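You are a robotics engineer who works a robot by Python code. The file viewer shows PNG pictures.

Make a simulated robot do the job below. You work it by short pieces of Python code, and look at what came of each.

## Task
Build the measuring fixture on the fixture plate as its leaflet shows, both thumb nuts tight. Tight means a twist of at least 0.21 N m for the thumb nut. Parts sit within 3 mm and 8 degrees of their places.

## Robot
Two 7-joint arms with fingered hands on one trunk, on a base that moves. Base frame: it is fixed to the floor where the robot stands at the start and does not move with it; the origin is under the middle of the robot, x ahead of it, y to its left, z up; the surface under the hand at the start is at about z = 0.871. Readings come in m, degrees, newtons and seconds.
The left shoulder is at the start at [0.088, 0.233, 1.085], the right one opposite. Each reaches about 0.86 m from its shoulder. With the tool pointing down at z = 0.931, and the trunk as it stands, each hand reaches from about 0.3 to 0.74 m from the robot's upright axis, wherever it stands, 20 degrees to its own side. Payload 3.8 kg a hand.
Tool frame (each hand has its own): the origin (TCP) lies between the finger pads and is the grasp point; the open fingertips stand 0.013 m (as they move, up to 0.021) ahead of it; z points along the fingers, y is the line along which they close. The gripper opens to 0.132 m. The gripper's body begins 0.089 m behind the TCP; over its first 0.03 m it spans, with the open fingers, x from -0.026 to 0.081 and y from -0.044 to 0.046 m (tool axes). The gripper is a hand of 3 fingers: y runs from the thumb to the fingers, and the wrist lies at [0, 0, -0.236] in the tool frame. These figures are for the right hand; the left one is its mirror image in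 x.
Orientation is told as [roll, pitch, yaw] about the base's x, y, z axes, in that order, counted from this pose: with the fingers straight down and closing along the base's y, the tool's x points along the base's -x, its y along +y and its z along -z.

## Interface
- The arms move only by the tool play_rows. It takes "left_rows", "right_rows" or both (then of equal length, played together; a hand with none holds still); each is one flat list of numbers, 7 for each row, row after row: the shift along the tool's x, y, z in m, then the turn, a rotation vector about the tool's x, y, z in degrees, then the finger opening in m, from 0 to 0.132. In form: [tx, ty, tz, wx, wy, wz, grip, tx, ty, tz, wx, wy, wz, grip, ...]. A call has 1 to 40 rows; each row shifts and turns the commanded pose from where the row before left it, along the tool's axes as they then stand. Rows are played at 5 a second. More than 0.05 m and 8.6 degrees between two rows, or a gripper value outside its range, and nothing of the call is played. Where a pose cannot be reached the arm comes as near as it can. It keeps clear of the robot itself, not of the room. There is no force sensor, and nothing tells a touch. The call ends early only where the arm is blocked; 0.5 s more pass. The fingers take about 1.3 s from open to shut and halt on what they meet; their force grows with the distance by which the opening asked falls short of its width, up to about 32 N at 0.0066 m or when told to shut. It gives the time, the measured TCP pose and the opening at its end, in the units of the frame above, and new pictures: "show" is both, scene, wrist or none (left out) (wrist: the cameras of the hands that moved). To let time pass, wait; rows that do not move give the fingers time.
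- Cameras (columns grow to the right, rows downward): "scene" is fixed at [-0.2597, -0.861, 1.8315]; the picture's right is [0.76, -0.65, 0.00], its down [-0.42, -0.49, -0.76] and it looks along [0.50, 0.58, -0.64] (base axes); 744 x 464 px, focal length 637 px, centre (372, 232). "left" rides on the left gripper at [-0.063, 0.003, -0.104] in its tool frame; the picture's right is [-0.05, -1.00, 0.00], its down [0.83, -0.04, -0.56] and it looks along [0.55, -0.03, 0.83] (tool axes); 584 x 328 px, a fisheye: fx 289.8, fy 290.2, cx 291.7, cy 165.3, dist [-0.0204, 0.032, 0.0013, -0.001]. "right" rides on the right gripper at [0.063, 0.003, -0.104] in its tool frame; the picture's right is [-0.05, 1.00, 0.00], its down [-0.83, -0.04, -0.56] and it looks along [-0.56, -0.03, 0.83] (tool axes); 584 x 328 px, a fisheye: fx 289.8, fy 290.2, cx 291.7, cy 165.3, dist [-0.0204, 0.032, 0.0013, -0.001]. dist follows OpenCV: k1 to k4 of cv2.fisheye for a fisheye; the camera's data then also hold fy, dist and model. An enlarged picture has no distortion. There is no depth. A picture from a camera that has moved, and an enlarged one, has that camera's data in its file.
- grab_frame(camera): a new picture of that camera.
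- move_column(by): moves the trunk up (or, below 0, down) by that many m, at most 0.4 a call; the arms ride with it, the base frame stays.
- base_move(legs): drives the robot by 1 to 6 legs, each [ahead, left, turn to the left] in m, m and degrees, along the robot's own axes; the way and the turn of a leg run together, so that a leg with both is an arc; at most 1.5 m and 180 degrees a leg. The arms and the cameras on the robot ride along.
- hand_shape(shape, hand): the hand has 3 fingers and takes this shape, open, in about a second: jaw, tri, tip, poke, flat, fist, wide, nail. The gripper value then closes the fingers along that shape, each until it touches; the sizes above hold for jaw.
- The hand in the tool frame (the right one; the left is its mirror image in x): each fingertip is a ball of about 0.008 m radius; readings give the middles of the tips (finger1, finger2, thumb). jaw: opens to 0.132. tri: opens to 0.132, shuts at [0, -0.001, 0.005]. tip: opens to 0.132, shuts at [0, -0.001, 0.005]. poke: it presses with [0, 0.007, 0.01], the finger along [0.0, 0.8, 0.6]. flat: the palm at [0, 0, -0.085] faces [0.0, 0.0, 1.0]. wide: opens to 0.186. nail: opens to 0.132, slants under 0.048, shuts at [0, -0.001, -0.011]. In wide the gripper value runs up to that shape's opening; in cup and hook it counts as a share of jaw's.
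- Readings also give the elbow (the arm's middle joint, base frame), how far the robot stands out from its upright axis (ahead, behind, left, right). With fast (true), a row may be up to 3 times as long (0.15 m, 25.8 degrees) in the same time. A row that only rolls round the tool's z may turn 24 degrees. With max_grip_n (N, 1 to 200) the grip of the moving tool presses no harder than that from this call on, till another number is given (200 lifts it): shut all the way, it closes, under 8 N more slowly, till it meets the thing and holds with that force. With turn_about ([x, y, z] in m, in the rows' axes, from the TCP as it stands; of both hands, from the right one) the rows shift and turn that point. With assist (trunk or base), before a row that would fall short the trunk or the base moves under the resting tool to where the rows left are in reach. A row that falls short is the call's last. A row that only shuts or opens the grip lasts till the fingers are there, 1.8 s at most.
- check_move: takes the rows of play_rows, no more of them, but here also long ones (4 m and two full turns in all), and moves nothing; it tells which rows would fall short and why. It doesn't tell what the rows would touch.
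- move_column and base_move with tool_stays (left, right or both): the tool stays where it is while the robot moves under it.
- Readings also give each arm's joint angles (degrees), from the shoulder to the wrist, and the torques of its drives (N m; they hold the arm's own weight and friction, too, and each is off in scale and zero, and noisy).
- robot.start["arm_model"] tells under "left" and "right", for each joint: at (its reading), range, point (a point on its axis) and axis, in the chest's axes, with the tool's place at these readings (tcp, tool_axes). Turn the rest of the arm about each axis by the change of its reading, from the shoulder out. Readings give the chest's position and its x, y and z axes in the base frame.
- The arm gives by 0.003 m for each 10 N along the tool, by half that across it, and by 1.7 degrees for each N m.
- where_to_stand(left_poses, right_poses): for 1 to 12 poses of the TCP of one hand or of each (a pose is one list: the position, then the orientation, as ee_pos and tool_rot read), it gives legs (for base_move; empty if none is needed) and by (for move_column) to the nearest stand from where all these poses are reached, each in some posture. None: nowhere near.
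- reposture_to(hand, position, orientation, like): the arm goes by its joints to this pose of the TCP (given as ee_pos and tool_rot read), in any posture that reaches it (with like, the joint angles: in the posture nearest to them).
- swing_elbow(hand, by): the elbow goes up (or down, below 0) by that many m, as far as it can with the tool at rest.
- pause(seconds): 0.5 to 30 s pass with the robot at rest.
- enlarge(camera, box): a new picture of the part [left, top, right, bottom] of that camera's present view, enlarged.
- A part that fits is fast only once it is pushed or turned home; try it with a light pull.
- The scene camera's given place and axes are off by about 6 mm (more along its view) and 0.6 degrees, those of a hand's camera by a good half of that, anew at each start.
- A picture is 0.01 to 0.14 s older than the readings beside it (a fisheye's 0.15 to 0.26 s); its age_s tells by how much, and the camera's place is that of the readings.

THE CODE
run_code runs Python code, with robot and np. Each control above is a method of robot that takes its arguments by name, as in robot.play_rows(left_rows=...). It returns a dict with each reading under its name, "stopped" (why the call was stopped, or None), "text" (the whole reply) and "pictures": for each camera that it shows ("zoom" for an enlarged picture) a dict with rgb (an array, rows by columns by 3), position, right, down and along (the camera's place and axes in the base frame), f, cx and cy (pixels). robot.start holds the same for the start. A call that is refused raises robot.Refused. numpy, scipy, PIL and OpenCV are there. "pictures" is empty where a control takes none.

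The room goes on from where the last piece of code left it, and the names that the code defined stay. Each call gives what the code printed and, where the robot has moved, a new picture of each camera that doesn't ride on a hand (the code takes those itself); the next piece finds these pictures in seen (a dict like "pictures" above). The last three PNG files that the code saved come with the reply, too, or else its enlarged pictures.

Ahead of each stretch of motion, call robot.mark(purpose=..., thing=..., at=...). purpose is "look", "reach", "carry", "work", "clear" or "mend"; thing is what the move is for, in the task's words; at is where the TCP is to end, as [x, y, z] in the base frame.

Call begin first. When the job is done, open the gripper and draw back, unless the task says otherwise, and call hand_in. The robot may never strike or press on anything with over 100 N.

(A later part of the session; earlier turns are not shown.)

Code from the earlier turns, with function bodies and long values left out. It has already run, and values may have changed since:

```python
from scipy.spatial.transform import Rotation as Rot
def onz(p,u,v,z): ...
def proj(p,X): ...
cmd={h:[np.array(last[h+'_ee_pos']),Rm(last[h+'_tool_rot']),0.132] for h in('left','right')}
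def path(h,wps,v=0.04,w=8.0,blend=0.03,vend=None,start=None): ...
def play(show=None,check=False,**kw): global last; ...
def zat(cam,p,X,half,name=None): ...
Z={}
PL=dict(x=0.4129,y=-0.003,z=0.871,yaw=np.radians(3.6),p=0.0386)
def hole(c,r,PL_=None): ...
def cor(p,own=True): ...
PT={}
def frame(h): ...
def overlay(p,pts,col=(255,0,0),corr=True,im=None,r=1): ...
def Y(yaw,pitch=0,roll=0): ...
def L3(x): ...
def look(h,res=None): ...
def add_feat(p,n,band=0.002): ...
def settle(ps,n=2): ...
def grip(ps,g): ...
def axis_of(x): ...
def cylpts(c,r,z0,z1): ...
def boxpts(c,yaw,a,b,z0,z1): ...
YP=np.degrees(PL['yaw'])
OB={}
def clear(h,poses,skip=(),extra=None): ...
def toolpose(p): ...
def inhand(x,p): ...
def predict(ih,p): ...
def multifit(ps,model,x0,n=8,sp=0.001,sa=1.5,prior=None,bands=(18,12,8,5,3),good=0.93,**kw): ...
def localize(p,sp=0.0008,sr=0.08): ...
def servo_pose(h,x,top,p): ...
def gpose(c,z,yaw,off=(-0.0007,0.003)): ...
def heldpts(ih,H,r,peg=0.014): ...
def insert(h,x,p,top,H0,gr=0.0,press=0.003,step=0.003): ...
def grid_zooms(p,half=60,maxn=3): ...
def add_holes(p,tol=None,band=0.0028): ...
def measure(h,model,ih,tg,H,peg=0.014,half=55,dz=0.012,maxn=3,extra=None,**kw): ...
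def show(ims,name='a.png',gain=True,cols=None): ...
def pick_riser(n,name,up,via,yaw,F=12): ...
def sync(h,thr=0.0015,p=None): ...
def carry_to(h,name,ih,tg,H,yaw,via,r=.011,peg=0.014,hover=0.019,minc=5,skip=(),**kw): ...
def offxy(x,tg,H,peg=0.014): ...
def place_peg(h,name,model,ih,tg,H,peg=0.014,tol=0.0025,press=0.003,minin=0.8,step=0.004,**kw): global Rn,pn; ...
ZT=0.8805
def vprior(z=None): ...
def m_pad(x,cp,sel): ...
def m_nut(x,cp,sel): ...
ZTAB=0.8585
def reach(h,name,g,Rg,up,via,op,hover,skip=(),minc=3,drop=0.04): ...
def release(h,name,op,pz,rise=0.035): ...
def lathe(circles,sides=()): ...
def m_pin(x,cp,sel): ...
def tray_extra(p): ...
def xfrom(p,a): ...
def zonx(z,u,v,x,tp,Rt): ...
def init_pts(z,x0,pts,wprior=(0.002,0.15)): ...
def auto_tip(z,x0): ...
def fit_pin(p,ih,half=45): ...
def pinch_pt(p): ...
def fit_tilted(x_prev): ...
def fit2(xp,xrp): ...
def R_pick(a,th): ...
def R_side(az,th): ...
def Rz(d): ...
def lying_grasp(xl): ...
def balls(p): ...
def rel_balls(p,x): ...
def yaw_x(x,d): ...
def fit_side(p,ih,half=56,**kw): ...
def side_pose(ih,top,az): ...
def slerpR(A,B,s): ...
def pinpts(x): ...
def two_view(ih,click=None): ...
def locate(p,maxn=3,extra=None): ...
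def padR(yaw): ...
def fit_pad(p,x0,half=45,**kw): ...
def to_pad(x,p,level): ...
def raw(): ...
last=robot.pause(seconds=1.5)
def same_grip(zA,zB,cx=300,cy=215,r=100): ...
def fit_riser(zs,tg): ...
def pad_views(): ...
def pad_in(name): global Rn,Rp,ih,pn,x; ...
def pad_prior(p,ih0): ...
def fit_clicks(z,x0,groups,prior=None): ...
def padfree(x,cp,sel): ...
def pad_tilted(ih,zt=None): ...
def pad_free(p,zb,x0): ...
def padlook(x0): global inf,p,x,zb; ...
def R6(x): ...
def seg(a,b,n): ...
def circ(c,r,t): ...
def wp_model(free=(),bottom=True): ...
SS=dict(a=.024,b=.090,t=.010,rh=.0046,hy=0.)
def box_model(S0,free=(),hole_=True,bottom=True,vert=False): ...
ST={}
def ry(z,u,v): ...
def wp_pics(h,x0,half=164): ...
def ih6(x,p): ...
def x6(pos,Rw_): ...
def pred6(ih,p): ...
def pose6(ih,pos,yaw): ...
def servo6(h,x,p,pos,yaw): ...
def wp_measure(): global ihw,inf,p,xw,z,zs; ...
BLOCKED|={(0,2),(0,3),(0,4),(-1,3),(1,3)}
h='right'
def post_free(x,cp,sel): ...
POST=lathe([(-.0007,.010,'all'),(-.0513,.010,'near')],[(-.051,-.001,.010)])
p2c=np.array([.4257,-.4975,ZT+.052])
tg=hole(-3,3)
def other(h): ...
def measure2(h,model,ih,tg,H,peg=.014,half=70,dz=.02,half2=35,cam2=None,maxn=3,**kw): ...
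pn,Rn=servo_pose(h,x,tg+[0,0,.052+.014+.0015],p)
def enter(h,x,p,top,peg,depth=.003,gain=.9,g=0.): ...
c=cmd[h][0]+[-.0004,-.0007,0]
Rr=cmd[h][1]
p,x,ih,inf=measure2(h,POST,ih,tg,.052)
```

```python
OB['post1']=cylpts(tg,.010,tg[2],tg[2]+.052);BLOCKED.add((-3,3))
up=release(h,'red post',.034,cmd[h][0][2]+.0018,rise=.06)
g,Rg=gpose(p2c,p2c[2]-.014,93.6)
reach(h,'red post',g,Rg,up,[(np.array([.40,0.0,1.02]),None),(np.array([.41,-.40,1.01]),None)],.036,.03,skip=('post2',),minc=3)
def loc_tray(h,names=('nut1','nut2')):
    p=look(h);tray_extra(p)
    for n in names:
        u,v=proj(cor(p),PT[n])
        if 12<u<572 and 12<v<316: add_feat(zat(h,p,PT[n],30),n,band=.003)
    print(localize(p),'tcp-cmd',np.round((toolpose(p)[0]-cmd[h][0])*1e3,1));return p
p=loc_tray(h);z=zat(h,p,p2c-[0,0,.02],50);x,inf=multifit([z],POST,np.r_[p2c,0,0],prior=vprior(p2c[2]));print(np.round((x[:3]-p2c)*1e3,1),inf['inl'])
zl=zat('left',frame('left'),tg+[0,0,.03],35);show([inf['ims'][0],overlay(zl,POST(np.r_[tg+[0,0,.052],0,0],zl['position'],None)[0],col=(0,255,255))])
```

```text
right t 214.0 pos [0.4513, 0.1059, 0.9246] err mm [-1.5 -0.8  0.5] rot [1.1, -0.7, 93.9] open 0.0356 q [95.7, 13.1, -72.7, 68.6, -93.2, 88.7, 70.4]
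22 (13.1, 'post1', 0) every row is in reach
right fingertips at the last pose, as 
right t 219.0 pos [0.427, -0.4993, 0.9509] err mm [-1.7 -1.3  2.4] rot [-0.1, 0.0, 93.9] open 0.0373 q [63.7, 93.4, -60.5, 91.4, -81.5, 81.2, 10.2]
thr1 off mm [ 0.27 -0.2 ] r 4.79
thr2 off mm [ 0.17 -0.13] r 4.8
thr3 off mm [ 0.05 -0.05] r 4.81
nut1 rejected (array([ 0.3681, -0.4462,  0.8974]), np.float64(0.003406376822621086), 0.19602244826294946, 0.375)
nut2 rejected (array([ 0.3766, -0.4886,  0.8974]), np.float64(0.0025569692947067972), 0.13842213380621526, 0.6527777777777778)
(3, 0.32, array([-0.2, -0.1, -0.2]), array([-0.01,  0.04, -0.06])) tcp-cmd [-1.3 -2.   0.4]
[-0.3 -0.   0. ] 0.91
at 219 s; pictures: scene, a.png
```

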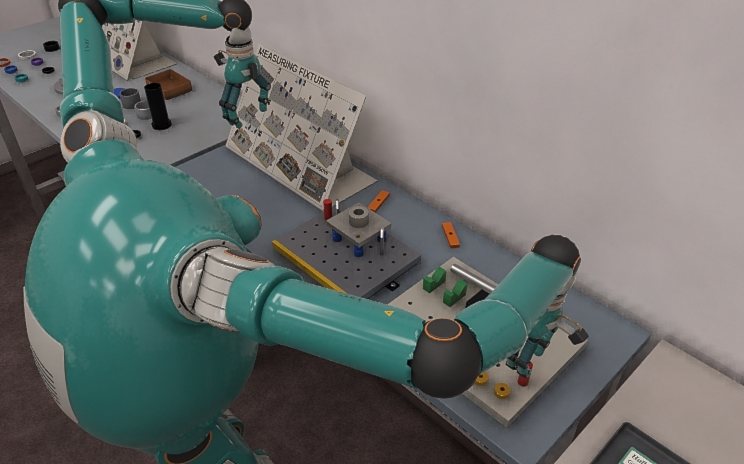

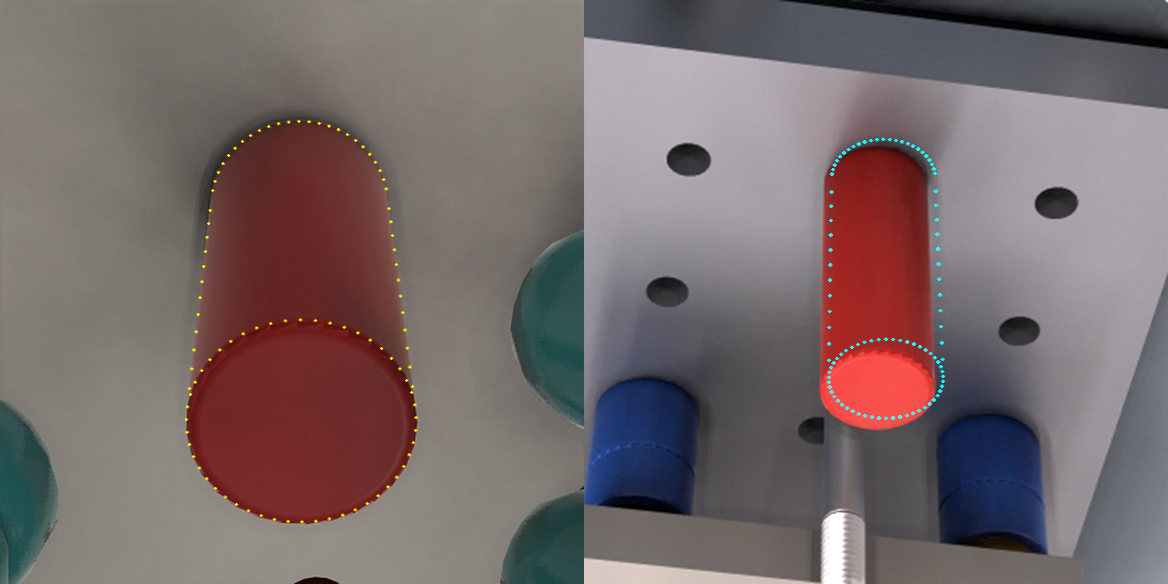

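```python
sync(h,p=p);g,Rg=gpose(p2c,p2c[2]-.014,93.6)
ps=path(h,[(g+[0,0,.016],Rg,.035,.015),(g,Rg,.034,.012)]);ps=grip(settle(ps,1),0.)
play(right=settle(ps,1),max_grip_n=12)
p=loc_tray(h,());z=zat(h,p,p2c-[0,0,.015],65);x,inf=multifit([z],POST,np.r_[p2c,0,0]);ih=inhand(x,p);print(np.round((x[:3]-p2c)*1e3,1),np.degrees(x[3:]),inf['inl'],inf['n'],ih)
assert inf['inl']>.75 and last['right_opening']>.008
tg=hole(3,3);ih=(np.array([ih[0][0],.003,ih[0][2]]),np.array([0,.02,-.9998]))
carry_to(h,'red post',ih,tg,.052,93.6,[(np.array([.41,-.40,1.0]),None),(np.array([.44,-.17,1.0]),None)],r=.010,skip=('post2','plate'),drop=.035)
p,x,ih,inf=measure2(h,POST,ih,tg,.052,cam2='scene',half2=25,sa=2)
```

```text
re-based by [-1.4 -1.6  0.6]
right t 221.7 pos [0.4303, -0.4986, 0.9194] err mm [ 1.6 -0.6  0.9] rot [-0.1, 0.0, 93.9] open 0.0131 q [61.3, 91.5, -61.5, 90.7, -83.1, 77.8, 10.4]
thr3 off mm [1.46 0.07] r 4.78
(1, 0.38, array([ 1.3, -0. , -0. ]), array([ 0.  ,  0.02, -0.01])) tcp-cmd [ 0.8  0.1 -0.7]
[5.  0.9 0.1] [-0.2017  4.9685] 0.88 83 (array([-0.0012, -0.0013, -0.0148]), array([ 0.0022, -0.0867, -0.9962]))
17 (14.3, 'stud_r', 13) every row is in reach
right fingertips at the last pose, as 
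right t 225.8 pos [0.4671, -0.1075, 0.9442] err mm [2.  0.3 1.4] rot [1.2, 0.2, 93.9] open 0.0136 q [84.6, 45.9, -65.8, 95.8, -92.9, 93.4, 62.8]
loc (5, 0.31) None | fit 0.31 0.88 73 tilt [-0.53  3.21] 
 base-hole mm [ 1.98 -0.13 19.93] pegtip [ 1.19 -0.26  5.95] tcp-cmd [2.16 0.13 0.16] ih [ -1.2   0.3 -15.6] [-0.004 -0.035 -0.999]
at 226 s; pictures: scene, a.png
```

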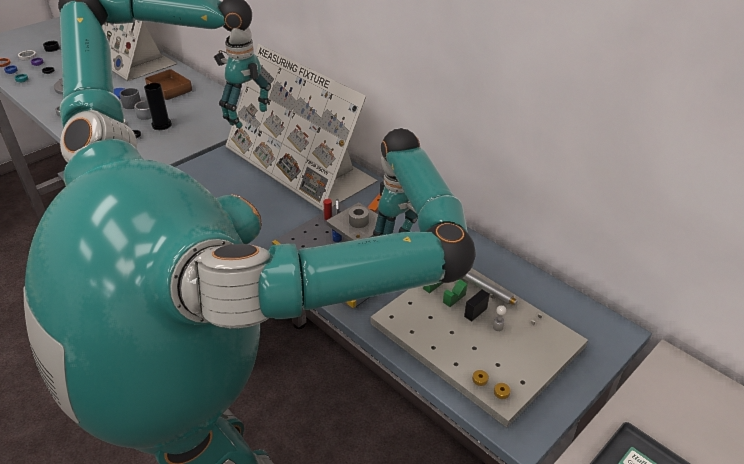

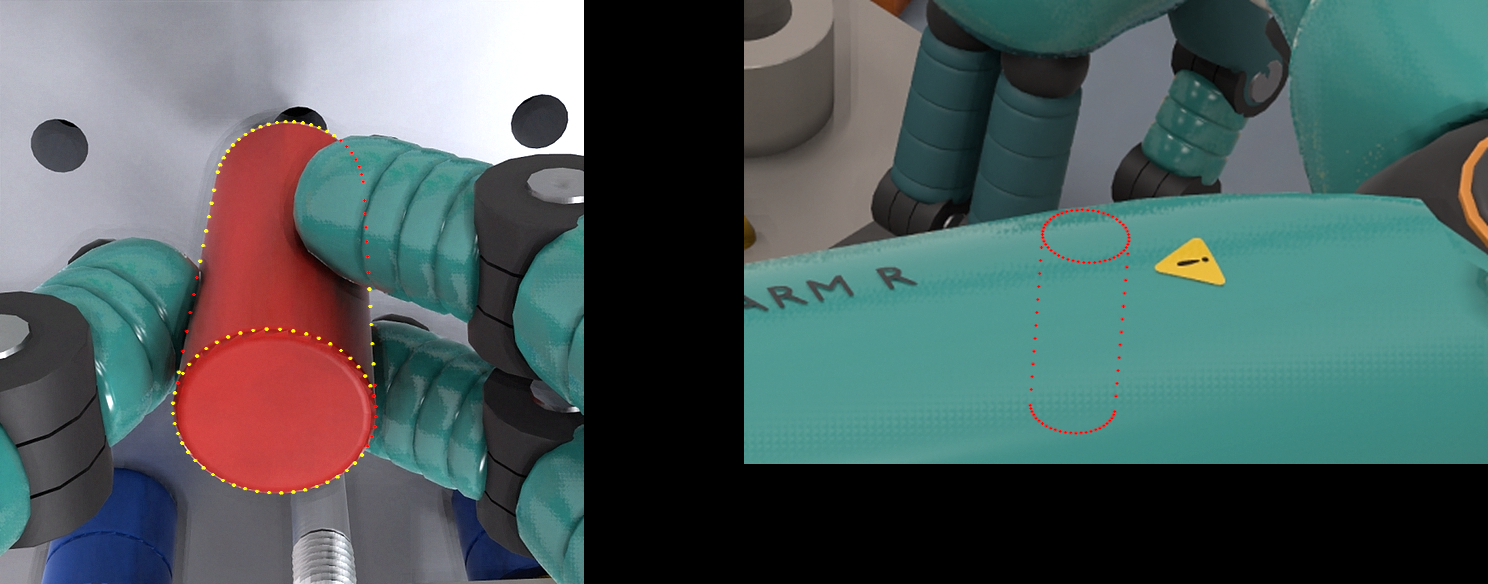

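```python
pn,Rn=servo_pose(h,x,tg+[0,0,.052+.014+.0018],p);pn[0]+=.0004;robot.mark(purpose='work',thing='red post',at=L3(pn-[0,0,.016]))
play(right=settle(path(h,[(pn,Rn,None,.003)])))
p,x,ih,inf=measure(h,POST,ih,tg,.052,half=70,dz=.02);show(inf['ims'])
```

```text
right t 227.1 pos [0.4618, -0.1083, 0.9394] err mm [ 0.3 -0.3  0.6] rot [-1.9, -0.1, 93.9] open 0.0136 q [83.5, 47.4, -65.9, 100.1, -95.6, 91.4, 65.3]
loc (3, 0.4, array([-0.5,  1.2, -0.2]), array([-0.01, -0.02,  0.06])) | fit 0.32 0.85 72 tilt [-0.45  0.21] 
 base-hole mm [ 0.39  0.18 14.03] pegtip [0.34 0.07 0.03] tcp-cmd [ 2.23  0.06 -0.96] ih [ -1.9   0.2 -14.9] [-0.012 -0.034 -0.999]
at 227 s; pictures: scene, a.png
```

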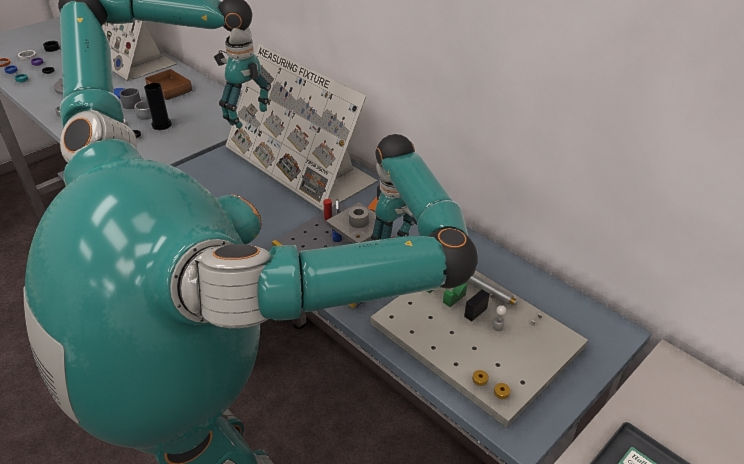

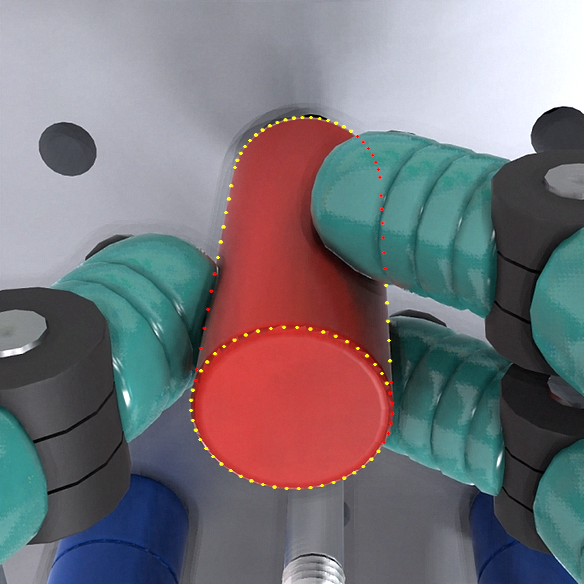

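```python
c=cmd[h][0]+[-.0002,0,0];Rr=cmd[h][1]
play(right=settle([(c-[0,0,d],Rr,0.) for d in(.0015,.004)]))
p,x,ih,inf=measure(h,POST,ih,tg,.052,half=70,dz=.02)
rem=x[2]-tg[2]-.052
if rem<.0118 and inf['inl']>.7:
    c=cmd[h][0].copy();play(right=settle([(c-[0,0,d],Rr,0.) for d in(.003,.007,rem,rem+.002)]))
    p,x,ih,inf=measure(h,POST,ih,tg,.052,half=70,dz=.02)
show(inf['ims'])
```

```text
right t 228.1 pos [0.4622, -0.1084, 0.9371] err mm [ 0.9 -0.4  2.3] rot [-1.9, -0.1, 93.9] open 0.0136 q [84.3, 47.7, -67.1, 100.1, -95.2, 90.5, 65.4]
loc (3, 0.25, array([ 0.5, -0.8,  0.1]), array([0.01, 0.01, 0.02])) | fit 0.42 0.86 72 tilt [-0.12 -0.01] 
 base-hole mm [ 0.23  0.1  10.48] pegtip [ 0.23  0.07 -3.52] tcp-cmd [ 2.2  -0.12 -0.62] ih [ -1.7   0.4 -15. ] [-0.007 -0.03  -1.   ]
right t 229.7 pos [0.4637, -0.1071, 0.9241] err mm [2.4 0.9 1.8] rot [-1.9, -0.2, 93.8] open 0.0132 q [83.3, 47.3, -67.7, 99.9, -96.4, 89.5, 65.3]
loc (3, 0.43, array([ 0.4, -1. ,  1.1]), array([ 0.01,  0.01, -0.06])) | fit 0.36 0.93 69 tilt [-0.25  0.03] 
 base-hole mm [0.27 0.24 0.08] pegtip [  0.27   0.18 -13.92] tcp-cmd [2.25 0.2  0.85] ih [ -1.6   0.3 -15.6] [-0.009 -0.031 -0.999]
at 230 s; pictures: scene, a.png
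```

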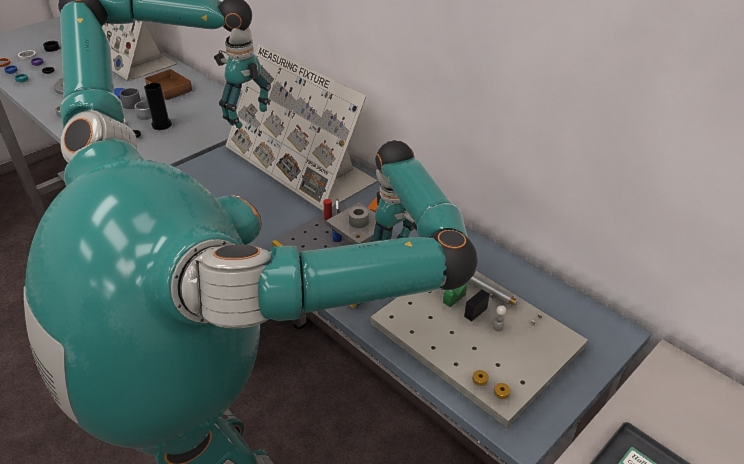

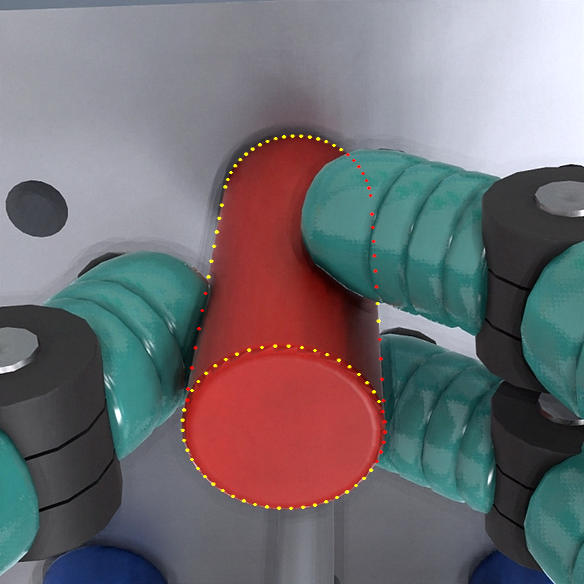

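```python
OB['post2']=cylpts(tg,.010,tg[2],tg[2]+.052);BLOCKED.add((3,3))
yy,zz=np.meshgrid(np.arange(-.7,.6,.005),np.arange(.86,1.3,.005));OB['wall']=np.stack([.6995-.0625*yy.ravel(),yy.ravel(),zz.ravel()],1)
tc=onz(cor(Z['S3_sr']),389,377,ZT);print('tray corner',tc)
ex_=np.array([np.cos(np.radians(YP)),np.sin(np.radians(YP)),0]);ey_=np.array([-ex_[1],ex_[0],0])
OB['tray']=boxpts(tc-ex_*.14-ey_*.195,YP,.28,.39,ZT-.004,ZT)
STRAP=box_model(SS);xs0=ST['sr'][:6].copy();xs0[2]=ZTAB+.0097
g,Rg=gpose(xs0,ZTAB+.0135,58.3,off=(-.018,0.0005));print(g)
up=(cmd[h][0]+[0,0,.06],None,.034,.025)
ps=path(h,[up,(np.array([.56,-.125,.995]),Y(72),None),(g+[0,0,.07],Rg,.038),(g+[0,0,.025],Rg,.038,.02)])
print(clear(h,ps[2:]+[(g,Rg,.036)],skip=('strap_r',)),clear(h,[(g,Rg,.036)],skip=[n for n in OB if n!='wall']),play(check=True,right=ps+path(h,[(g,Rg,None)],start=ps[-1]))[:300])
```

```text
tray corner [ 0.5811 -0.1772  0.8805]
[ 0.6384 -0.1226  0.872 ]
(8.7, 'wall', 6) (8.7, 'wall', 0) every row is in reach
right fingertips at the last pose, as now bent (base frame): [[0.625, -0.127, 0.868], [0.635, -0.106, 0.868], [0.653, -0.13, 0.869]]
at 230 s; pictures: scene
```

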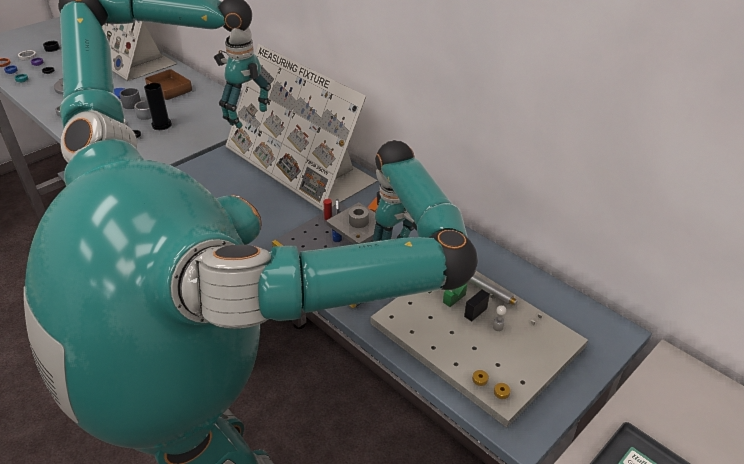

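```python
up=release(h,'red post',.034,cmd[h][0][2]+.0015,rise=.06);sync(h,p=p)
g,Rg=gpose(xs0,ZTAB+.0135,58.3,off=(-.020,0.0005))
ps=path(h,[up,(np.array([.56,-.125,.995]),Y(72),None),(g+[0,0,.07],Rg,.038),(g+[0,0,.025],Rg,.038,.02)])
robot.mark(purpose='reach',thing='orange strap',at=L3(g));play(right=settle(ps))
def strap_meas(h,x0,half=110,loc=False,extra=[],**kw):
    p=look(h);lo=locate(p) if loc else None
    if len(x0)==2: x0=pred6(x0,p)
    z=zat(h,p,x0[:3],half);x,inf=multifit([z]+extra,STRAP,x0,rot3=True,**kw);t,R=toolpose(p);i6=ih6(x,p);inf['z']=z
    print(lo and lo[:2],'fit',inf['inl'],inf['med'],inf['n'],'pos',x[:3],'rot',np.round(np.degrees(x[3:]),2),'| in tool',np.round(i6[0]*1e3,1),'long',np.round(i6[1][:,1],3),'up',np.round(i6[1][:,2],3),'tcp-cmd',np.round((t-cmd[h][0])*1e3,1));return p,x,i6,inf
p,x,i6,inf=strap_meas(h,xs0);show([p['rgb'],inf['ims'][0]])
```

```text
right t 231.3 pos [0.4637, -0.1071, 0.9241] err mm [2.4 0.9 0.3] rot [-1.7, -0.1, 93.8] open 0.0346 q [83.3, 47.3, -67.7, 99.9, -96.4, 89.5, 65.4]
re-based by [ 2.3  0.2 -0.7]
right t 234.0 pos [0.6369, -0.123, 0.8973] err mm [-0.4  1.3  0.3] rot [-0.2, 0.4, 58.3] open 0.0356 q [92.6, 18.7, -69.7, 23.8, -95.6, 85.9, 54.8]
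None fit 1.0 0.14 88 pos [ 0.6471 -0.1069  0.8691] rot [ -0.04  -0.01 -31.59] | in tool [-20.1   1.4  28.1] long [-1.     0.    -0.004] up [ 0.004 -0.001 -1.   ] tcp-cmd [ 0.4 -0.3  0.3]
at 234 s; pictures: scene, a.png
```

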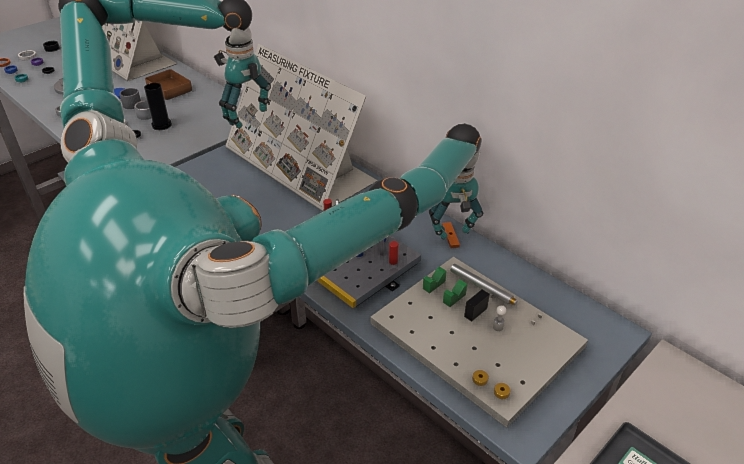

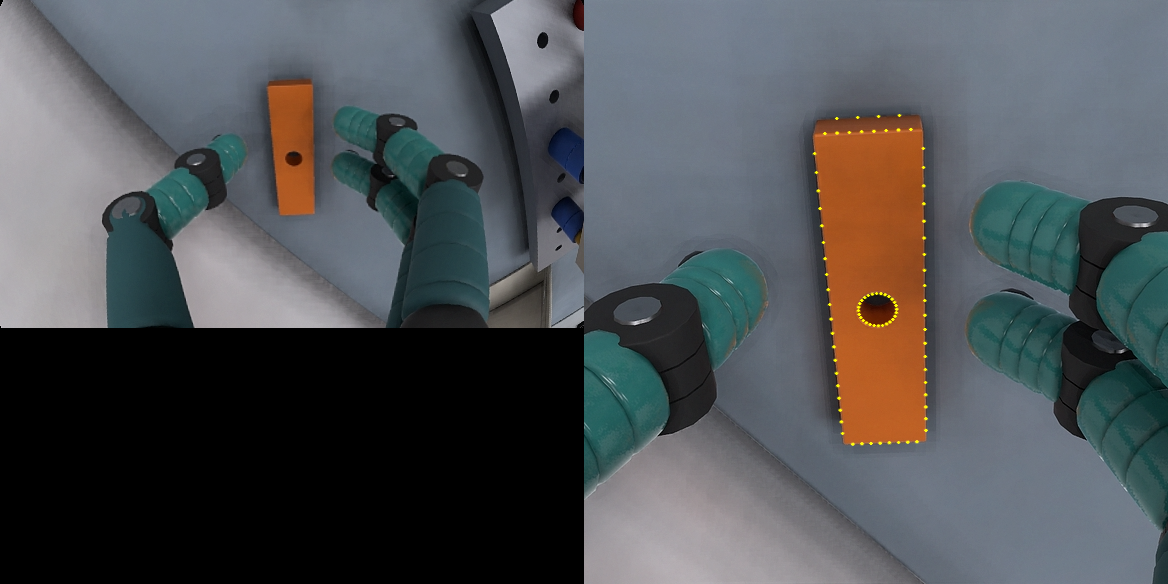

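```python
t,R=toolpose(p);g2=cmd[h][0]+R@[0,.0005,0]+[0,0,-.0255]
ps=[(g2+[0,0,d],cmd[h][1],.034) for d in(.019,.010,.004,.001,0)];ps=grip(settle(ps,1),0.)
play(right=settle(ps,1),max_grip_n=8)
p,x,i6,inf=strap_meas(h,x);print(last['right_fingertips']);show([inf['ims'][0],zat('scene',frame('scene'),x[:3],20)])
```

```text
right t 236.3 pos [0.6381, -0.126, 0.8747] err mm [ 1.2 -1.9  3.2] rot [-0.4, 0.1, 58.2] open 0.015 q [90.9, 16.1, -68.9, 19.1, -97.1, 83.4, 52.4]
None fit 1.0 0.24 88 pos [ 0.6481 -0.1067  0.8694] rot [  0.02  -0.14 -30.06] | in tool [-21.4   1.3   4.9] long [-1.     0.028 -0.002] up [ 0.002 -0.005 -1.   ] tcp-cmd [ 1.1 -1.5  2.8]
[[0.0118, 0.0168, 0.0057], [-0.0121, 0.0178, 0.0059], [-0.0004, -0.0188, 0.0048]]
at 236 s; pictures: scene, a.png
```

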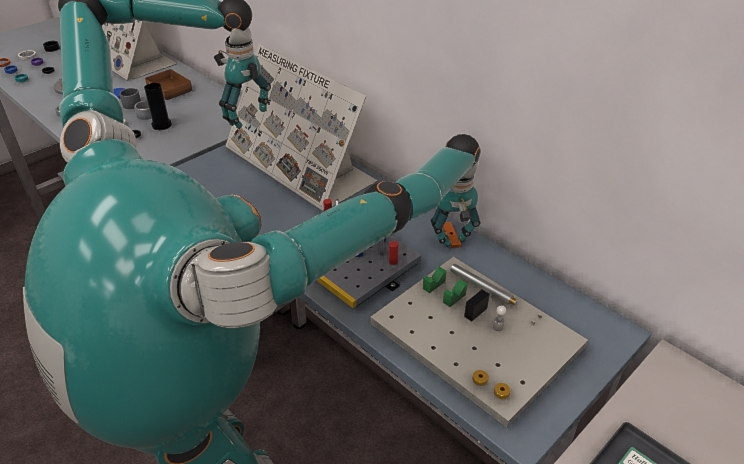

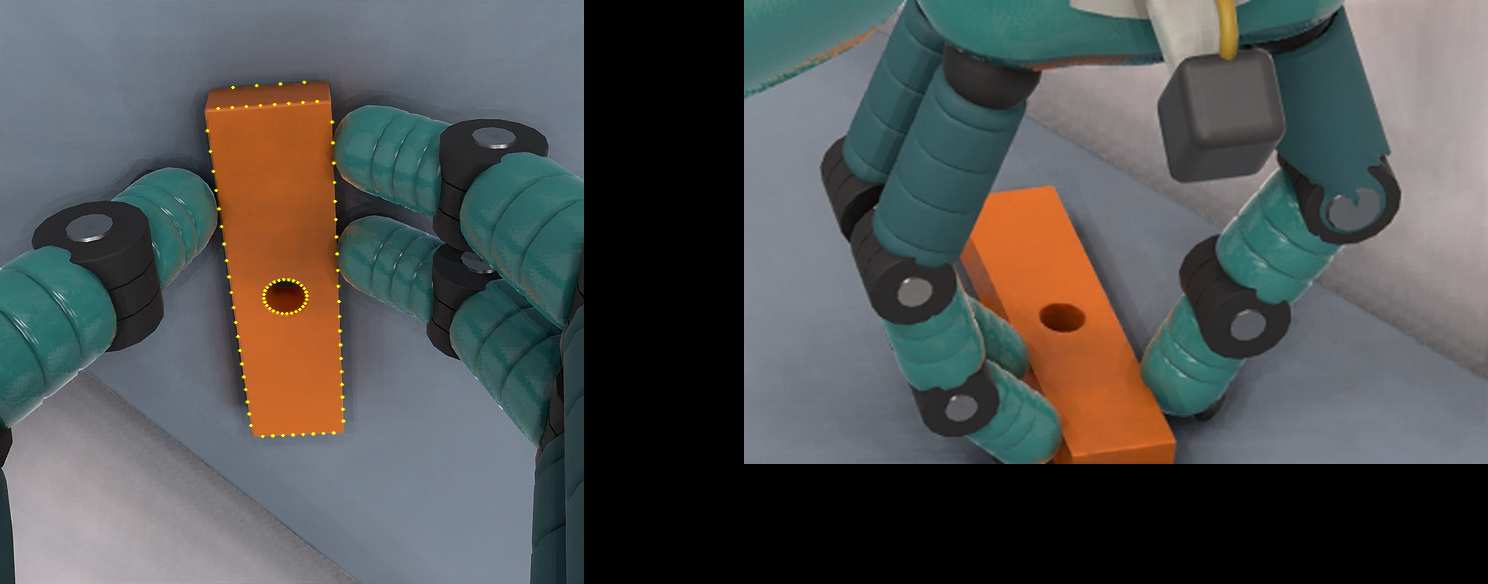

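```python
robot.mark(purpose='carry',thing='orange strap',at=L3(hole(2,3)+[0,-.02,.066]))
c=cmd[h][0].copy();play(right=settle([(c+[0,0,d],cmd[h][1],0.) for d in(.003,.007,.012,.016)]))
p,x,i6,inf=strap_meas(h,i6,sa=3);print(last['right_fingertips']);show([inf['ims'][0],zat('scene',frame('scene'),x[:3],20)])
```

```text
right t 238.0 pos [0.6345, -0.1235, 0.8881] err mm [-2.4  0.6  0.6] rot [-0.1, 0.2, 58.4] open 0.0054 q [91.1, 19.1, -68.8, 25.3, -96.8, 85.3, 55.5]
None fit 0.86 0.15 37 pos [ 0.6464 -0.1013  0.87  ] rot [-11.92   0.93 -18.88] | in tool [-26.    2.3  16.6] long [-0.957  0.211  0.198] up [-0.181  0.095 -0.979] tcp-cmd [-2.2 -0.6 -0.8]
[[0.0128, 0.0108, 0.0051], [-0.0117, 0.0119, 0.0056], [-0.0007, -0.0099, 0.0041]]
at 238 s; pictures: scene, a.png
```

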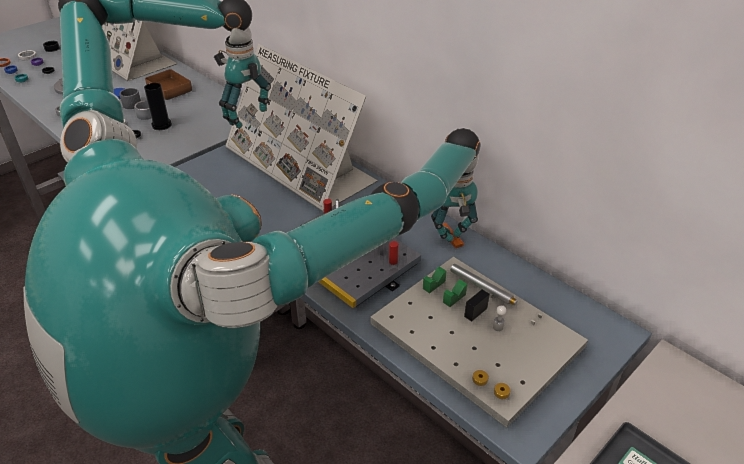

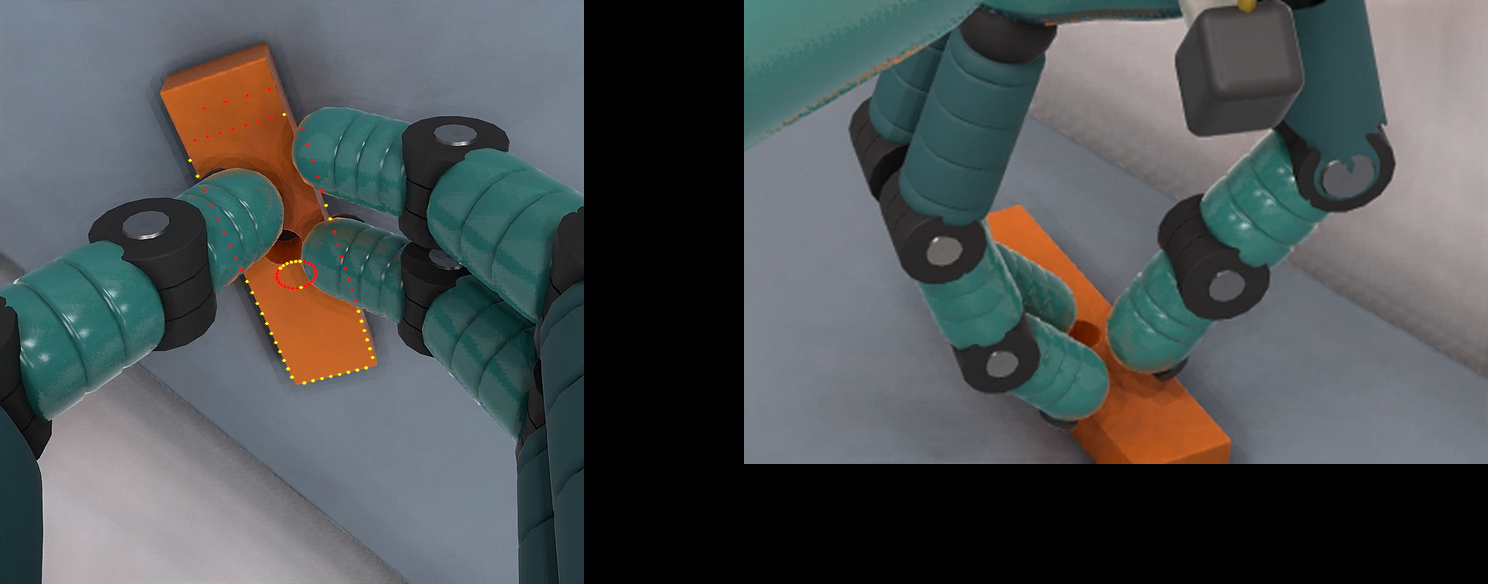

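```python
x0=np.r_[.645,-.113,ZTAB+.0105,0,0,np.radians(-16)]
p,x,i6,inf=strap_meas(h,x0,n=20,sp=.003,sa=3,prior=lambda y:np.r_[y[3]/2e-3,y[4]/2e-3,(y[2]-.869)/1e-3]);xs1=x.copy()
zs=zat('scene',frame('scene'),np.array([.70,-.55,.86]),70)
show([inf['ims'][0],p['rgb'],zs],cols=2);print([k for k in last if 'right' in k])
```

```text
None fit 0.98 0.25 65 pos [ 0.6456 -0.1078  0.8673] rot [ -0.01  -0.01 -15.59] | in tool [-20.1  -0.4  19.3] long [-0.961  0.276 -0.003] up [ 0.003  0.001 -1.   ] tcp-cmd [-2.2 -0.6 -0.8]
['right_ee_pos', 'right_tool_rot', 'right_opening', 'right_shape', 'right_fingertips', 'right_joint angles', 'right_joint torques', 'right_elbow', "right joints allow a turn about the tool's z of"]
at 238 s; pictures: a.png
```

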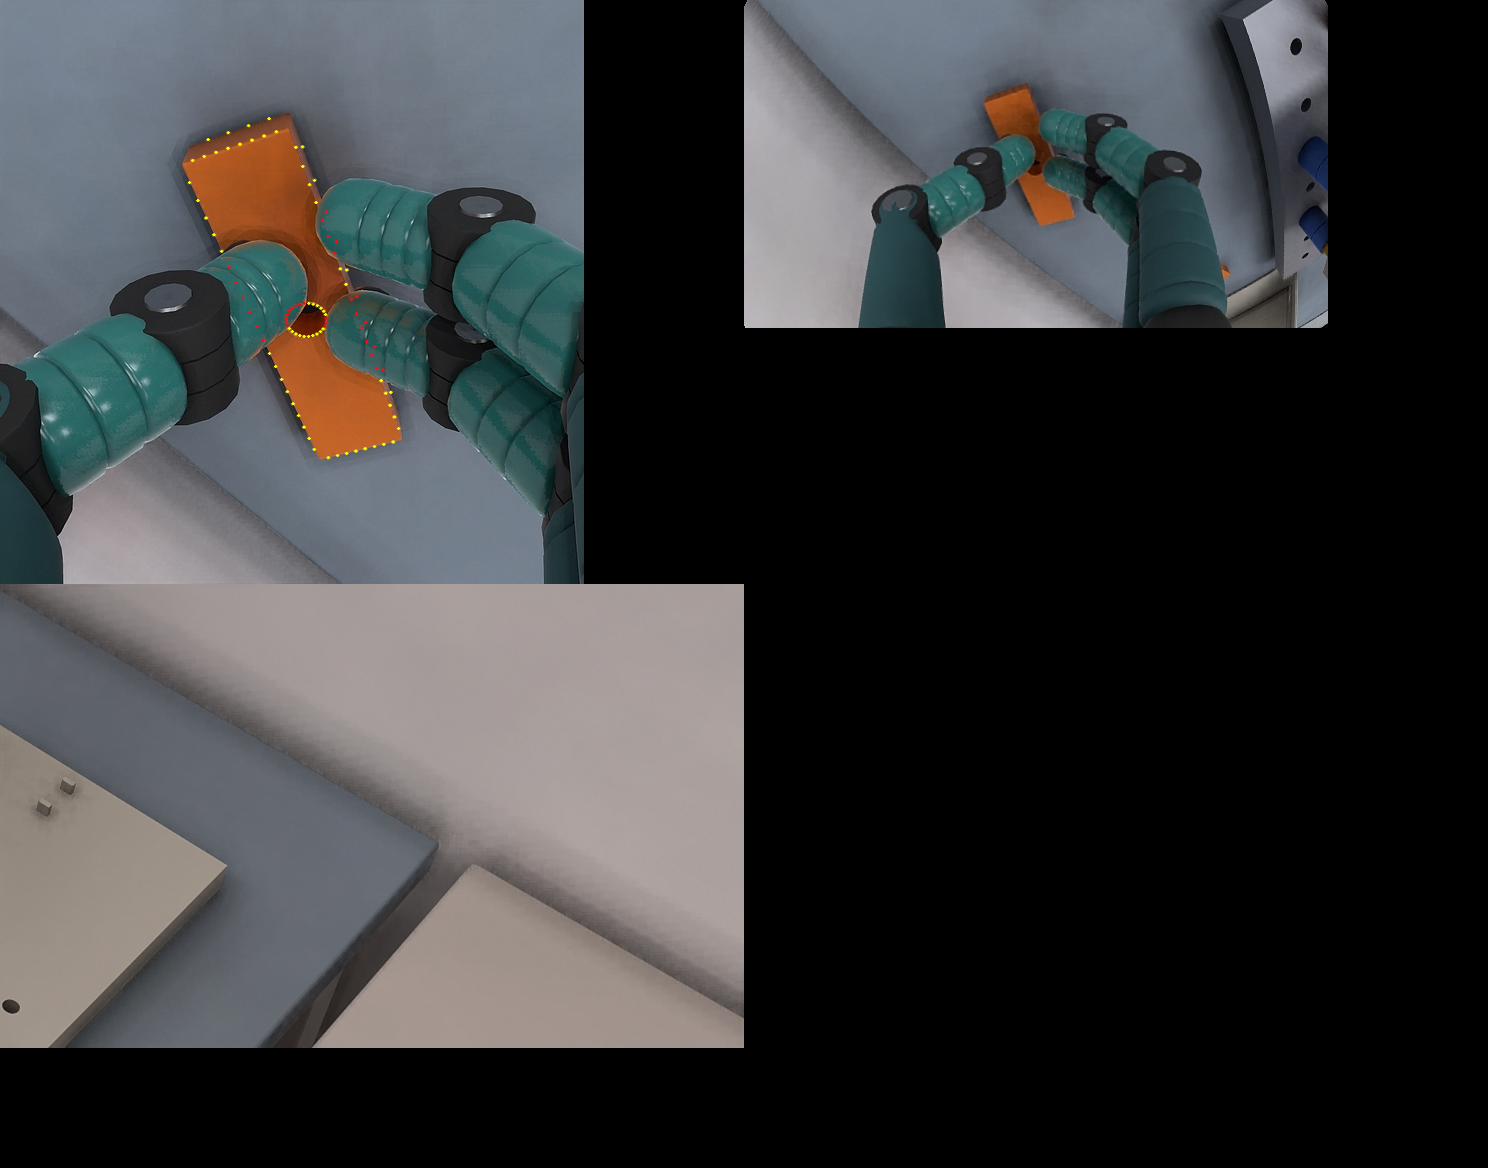

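```python
OB['strap_r']=boxpts(xs1,np.degrees(xs1[5]),.022,.084,ZTAB,ZTAB+.01)
pa=np.array([.622,-.108,.912]);Ra=Y(52)
ps=path(h,[(cmd[h][0]+[-.002,0,.010],None,None,.01),(pa,Ra,.03,.015)])
print(clear(h,ps),clear(h,[(pa,Ra,.132)]),play(check=True,right=ps)[:30])
robot.mark(purpose='mend',thing='orange strap',at=L3(pa));play(right=ps)
last=robot.hand_shape(shape='nail',hand='right');cmd[h][2]=.132;print(last['text'][:900])
```

```text
(10.6, 'strap_r', 0) (20.2, 'wall', 0) every row is in reach
right fi
right t 239.3 pos [0.62, -0.107, 0.9123] err mm [-2.   1.   0.3] rot [0.2, 0.2, 51.9] open 0.0283 q [91.4, 23.4, -68.4, 37.4, -96.4, 88.1, 69.8]
time_s: 240.2
left_ee_pos: [0.3986, 0.3322, 1.0935]
left_tool_rot: [-0.5, 0.0, 100.4]
left_opening: 0.07
left_shape: jaw
left_fingertips: [[-0.012, 0.0428, 0.0044], [0.0124, 0.0426, 0.0055], [-0.0001, -0.0438, 0.0033]]
left_joint angles: [139.6, 88.6, -123.1, 110.6, -63.3, 81.0, 47.9]
left_joint torques: [10.18, -3.65, 4.69, -1.97, 0.3, -0.17, 0.03]
left_elbow: [0.145, 0.4906, 1.363]
right_ee_pos: [0.6197, -0.1075, 0.9119]
right_tool_rot: [0.2, 0.3, 51.9]
right_opening: 0.1237
right_shape: nail
right_fingertips: [[0.0121, 0.0716, 0.0065], [-0.0123, 0.0719, 0.0055], [0.0001, -0.0716, 0.0048]]
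right_joint angles: [91.4, 23.4, -68.4, 37.4, -96.4, 88.1, 69.8]
right_joint torques: [19.47, 3.9, 3.37, 1.27, -0.09, -0.01, 0.05]
right_elbow: [0.355, -0.2397, 1.1618]
trunk travel left (down, up): [-0.475, 0.007]
robot x, y, heading: [-0.0011, -0.0012, -0.1]
stands out: [0.692, 0.28, 0.571, 0.317]
at 240 s; pictures: scene
```

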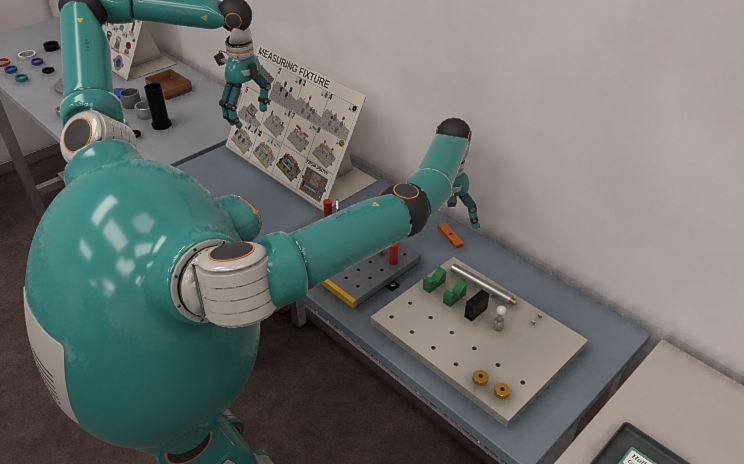

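```python
pb=np.array([.638,-.108,.897])
ps=[(pa+(pb-pa)*s,Ra,g_) for s,g_ in((.1,.10),(.3,.07),(.65,.04),(1,.04))]
robot.mark(purpose='reach',thing='orange strap',at=L3([.6456,-.1078,.865]));play(right=settle(ps,3),max_grip_n=200)
print(last['right_fingertips'],last['stands out'])
p,x,i6,inf=strap_meas(h,xs1);show([inf['ims'][0],zat('scene',frame('scene'),x[:3]+[0,0,.035],28)])
```

```text
right t 242.2 pos [0.637, -0.1069, 0.8965] err mm [-1.   1.1 -0.5] rot [0.2, 0.3, 51.9] open 0.0449 q [94.2, 13.4, -68.7, 14.9, -96.0, 85.4, 57.9]
[[0.0122, 0.0249, -0.0123], [-0.0124, 0.0259, -0.0119], [0.0002, -0.0298, -0.008]] [0.703, 0.28, 0.571, 0.309]
None fit 1.0 0.18 98 pos [ 0.6457 -0.1082  0.8689] rot [  0.37  -0.53 -15.53] | in tool [-5.3 -6.8 27.1] long [-0.924  0.382 -0.009] up [ 0.012  0.006 -1.   ] tcp-cmd [-0.8 -0.2 -1. ]
at 242 s; pictures: scene, a.png
```

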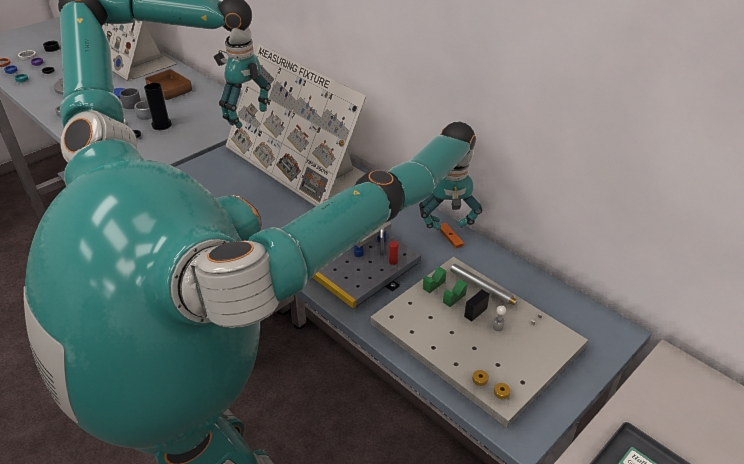

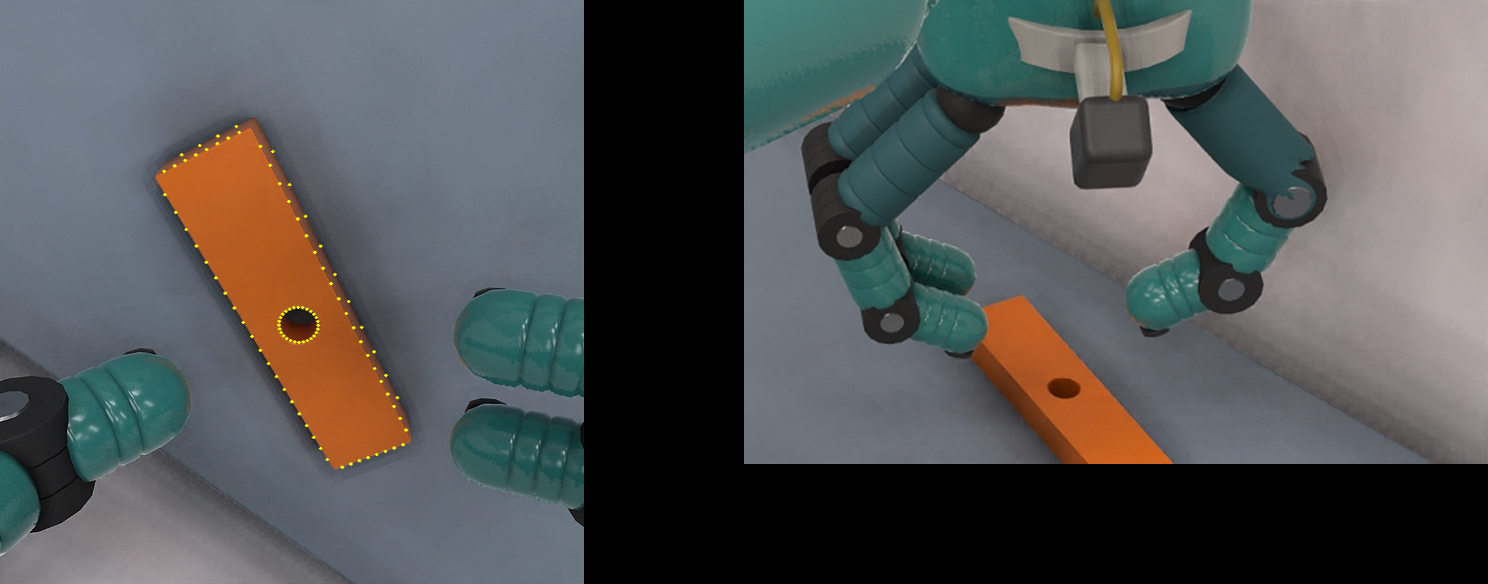

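```python
xs1=np.r_[.6457,-.108,.8685,0,0,np.radians(-15.55)]
pa=np.array([.622,-.103,.897]);robot.mark(purpose='mend',thing='orange strap',at=L3(pa))
play(right=path(h,[(pa,Y(55),None,.012)]))
last=robot.hand_shape(shape='jaw',hand='right');cmd[h][2]=.132;print(last['stands out'])
Rg=Y(74.45)@Rot.from_euler('x',-1.5,degrees=True).as_matrix();print('thumb lower by',((Rg@[0,.018,0])[2]-(Rg@[0,-.018,0])[2])*1e3)
g=np.r_[xs1[:2],ZTAB+.0142]-Y(74.45)@[0,-.018,0];print(g)
ps=[(pa,Y(58),.10),(g+[-.003,0,.022],Y(66),.075),(g+[0,0,.017],Rg,.068),(g+[0,0,.010],Rg,.068)]
print(clear(h,ps+[(g,Rg,.068)],skip=('strap_r',)),clear(h,ps+[(g,Rg,.068)]),play(check=True,right=ps+[(g,Rg,.068)])[:30])
robot.mark(purpose='reach',thing='orange strap',at=L3(g));play(right=settle(ps,2));print(last['right_fingertips'],last['stands out'])
p,x,i6,inf=strap_meas(h,xs1);show([inf['ims'][0],zat('scene',frame('scene'),x[:3]+[0,0,.02],25)])
```

```text
right t 243.1 pos [0.6195, -0.1014, 0.8961] err mm [-2.5  1.6 -0.9] rot [-0.2, 0.3, 54.8] open 0.0392 q [90.7, 22.3, -69.3, 36.7, -96.6, 86.5, 67.2]
[0.695, 0.28, 0.571, 0.315]
thumb lower by 0.9423701390834335
[ 0.6284 -0.1032  0.8727]
(10.8, 'wall', 2) (5.7, 'strap_r', 4) every row is in reach
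right fi
right t 245.7 pos [0.6266, -0.1033, 0.8822] err mm [-1.8 -0.1 -0.5] rot [1.5, 0.1, 74.4] open 0.0613 q [92.0, 15.7, -69.5, 21.7, -95.3, 85.7, 39.3]
[[0.0122, 0.0385, 0.0047], [-0.0119, 0.0379, 0.0055], [-0.0005, -0.0399, 0.0038]] [0.701, 0.28, 0.571, 0.306]
None fit 0.86 0.29 88 pos [ 0.6454 -0.1076  0.8695] rot [ -1.61  -1.35 -16.02] | in tool [ -0.6 -18.6  11.4] long [-1.    -0.009  0.017] up [-0.017  0.058 -0.998] tcp-cmd [-0.8 -0.  -1.2]
at 246 s; pictures: scene, a.png
```

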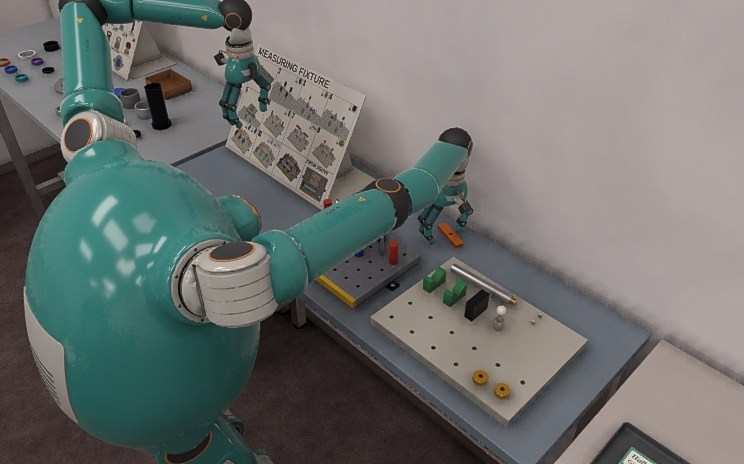

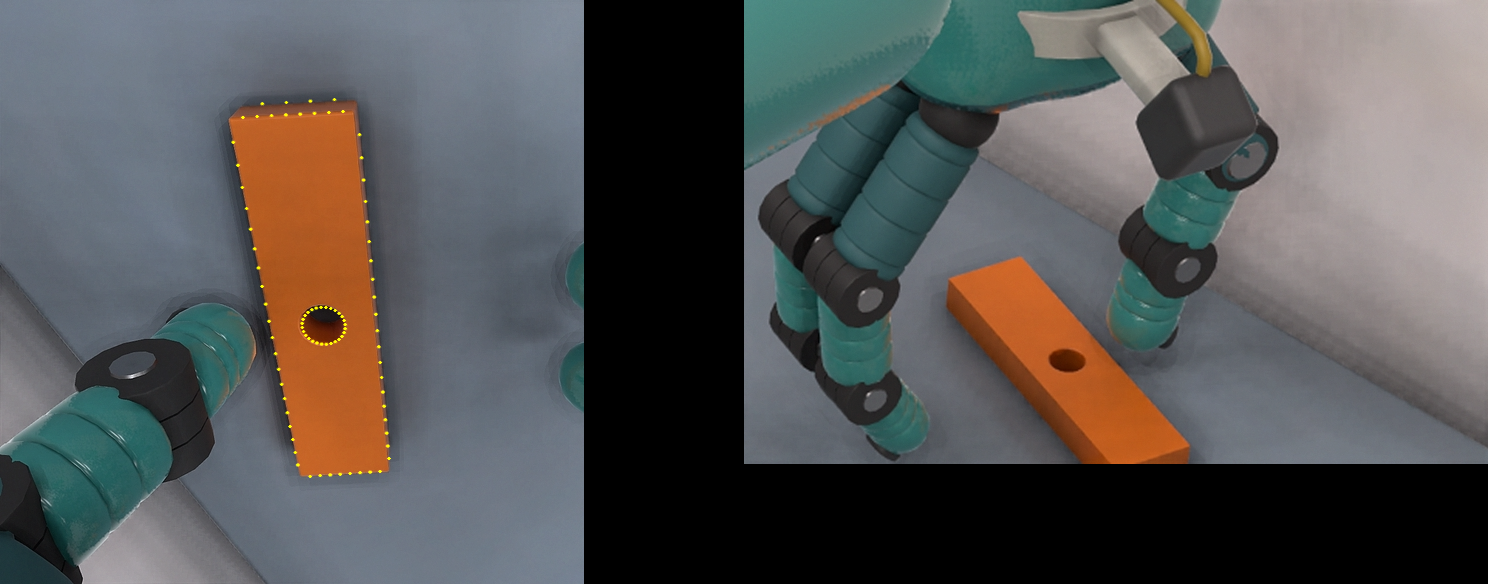

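```python
g2=cmd[h][0]+[0,0,-.0082];Rr=cmd[h][1]
ps=[(g2+[0,0,d],Rr,.068) for d in(.004,.001,0)];ps=grip(settle(ps,1),0.)
play(right=settle(ps,2),max_grip_n=3.5)
def strap_look(x0,**kw):
    global p,x,i6,inf
    p,x,i6,inf=strap_meas(h,x0,**kw);print(last[h+'_fingertips'],'balls in strap frame',np.round((balls(p)-x[:3])@R6(x)*1e3,1).tolist());show([inf['ims'][0],zat('scene',frame('scene'),x[:3]+[0,0,.01],18)])
strap_look(np.r_[cmd[h][0][:2],.869,0,0,xs1[5]],n=30,sp=.005,sa=3)
```

```text
right t 250.1 pos [0.6275, -0.1032, 0.8754] err mm [-0.9 -0.   0.9] rot [1.5, 0.1, 74.4] open 0.0217 q [91.6, 14.7, -69.7, 20.0, -95.4, 84.9, 38.4]
None fit 0.93 0.3 83 pos [ 0.6393 -0.1067  0.8697] rot [ -0.67  -0.39 -15.73] | in tool [ -0.6 -13.5   4. ] long [-1.    -0.004  0.008] up [-0.008  0.037 -0.999] tcp-cmd [-2.1 -0.5 -0.4]
[[0.0126, 0.0028, 0.0048], [-0.0116, 0.0041, 0.0039], [0.0002, -0.0333, 0.0039]] balls in strap frame [[-16.3, -13.2, -0.3], [-17.6, 10.9, 0.9], [19.8, -0.7, -0.6]]
at 250 s; pictures: scene, a.png
```

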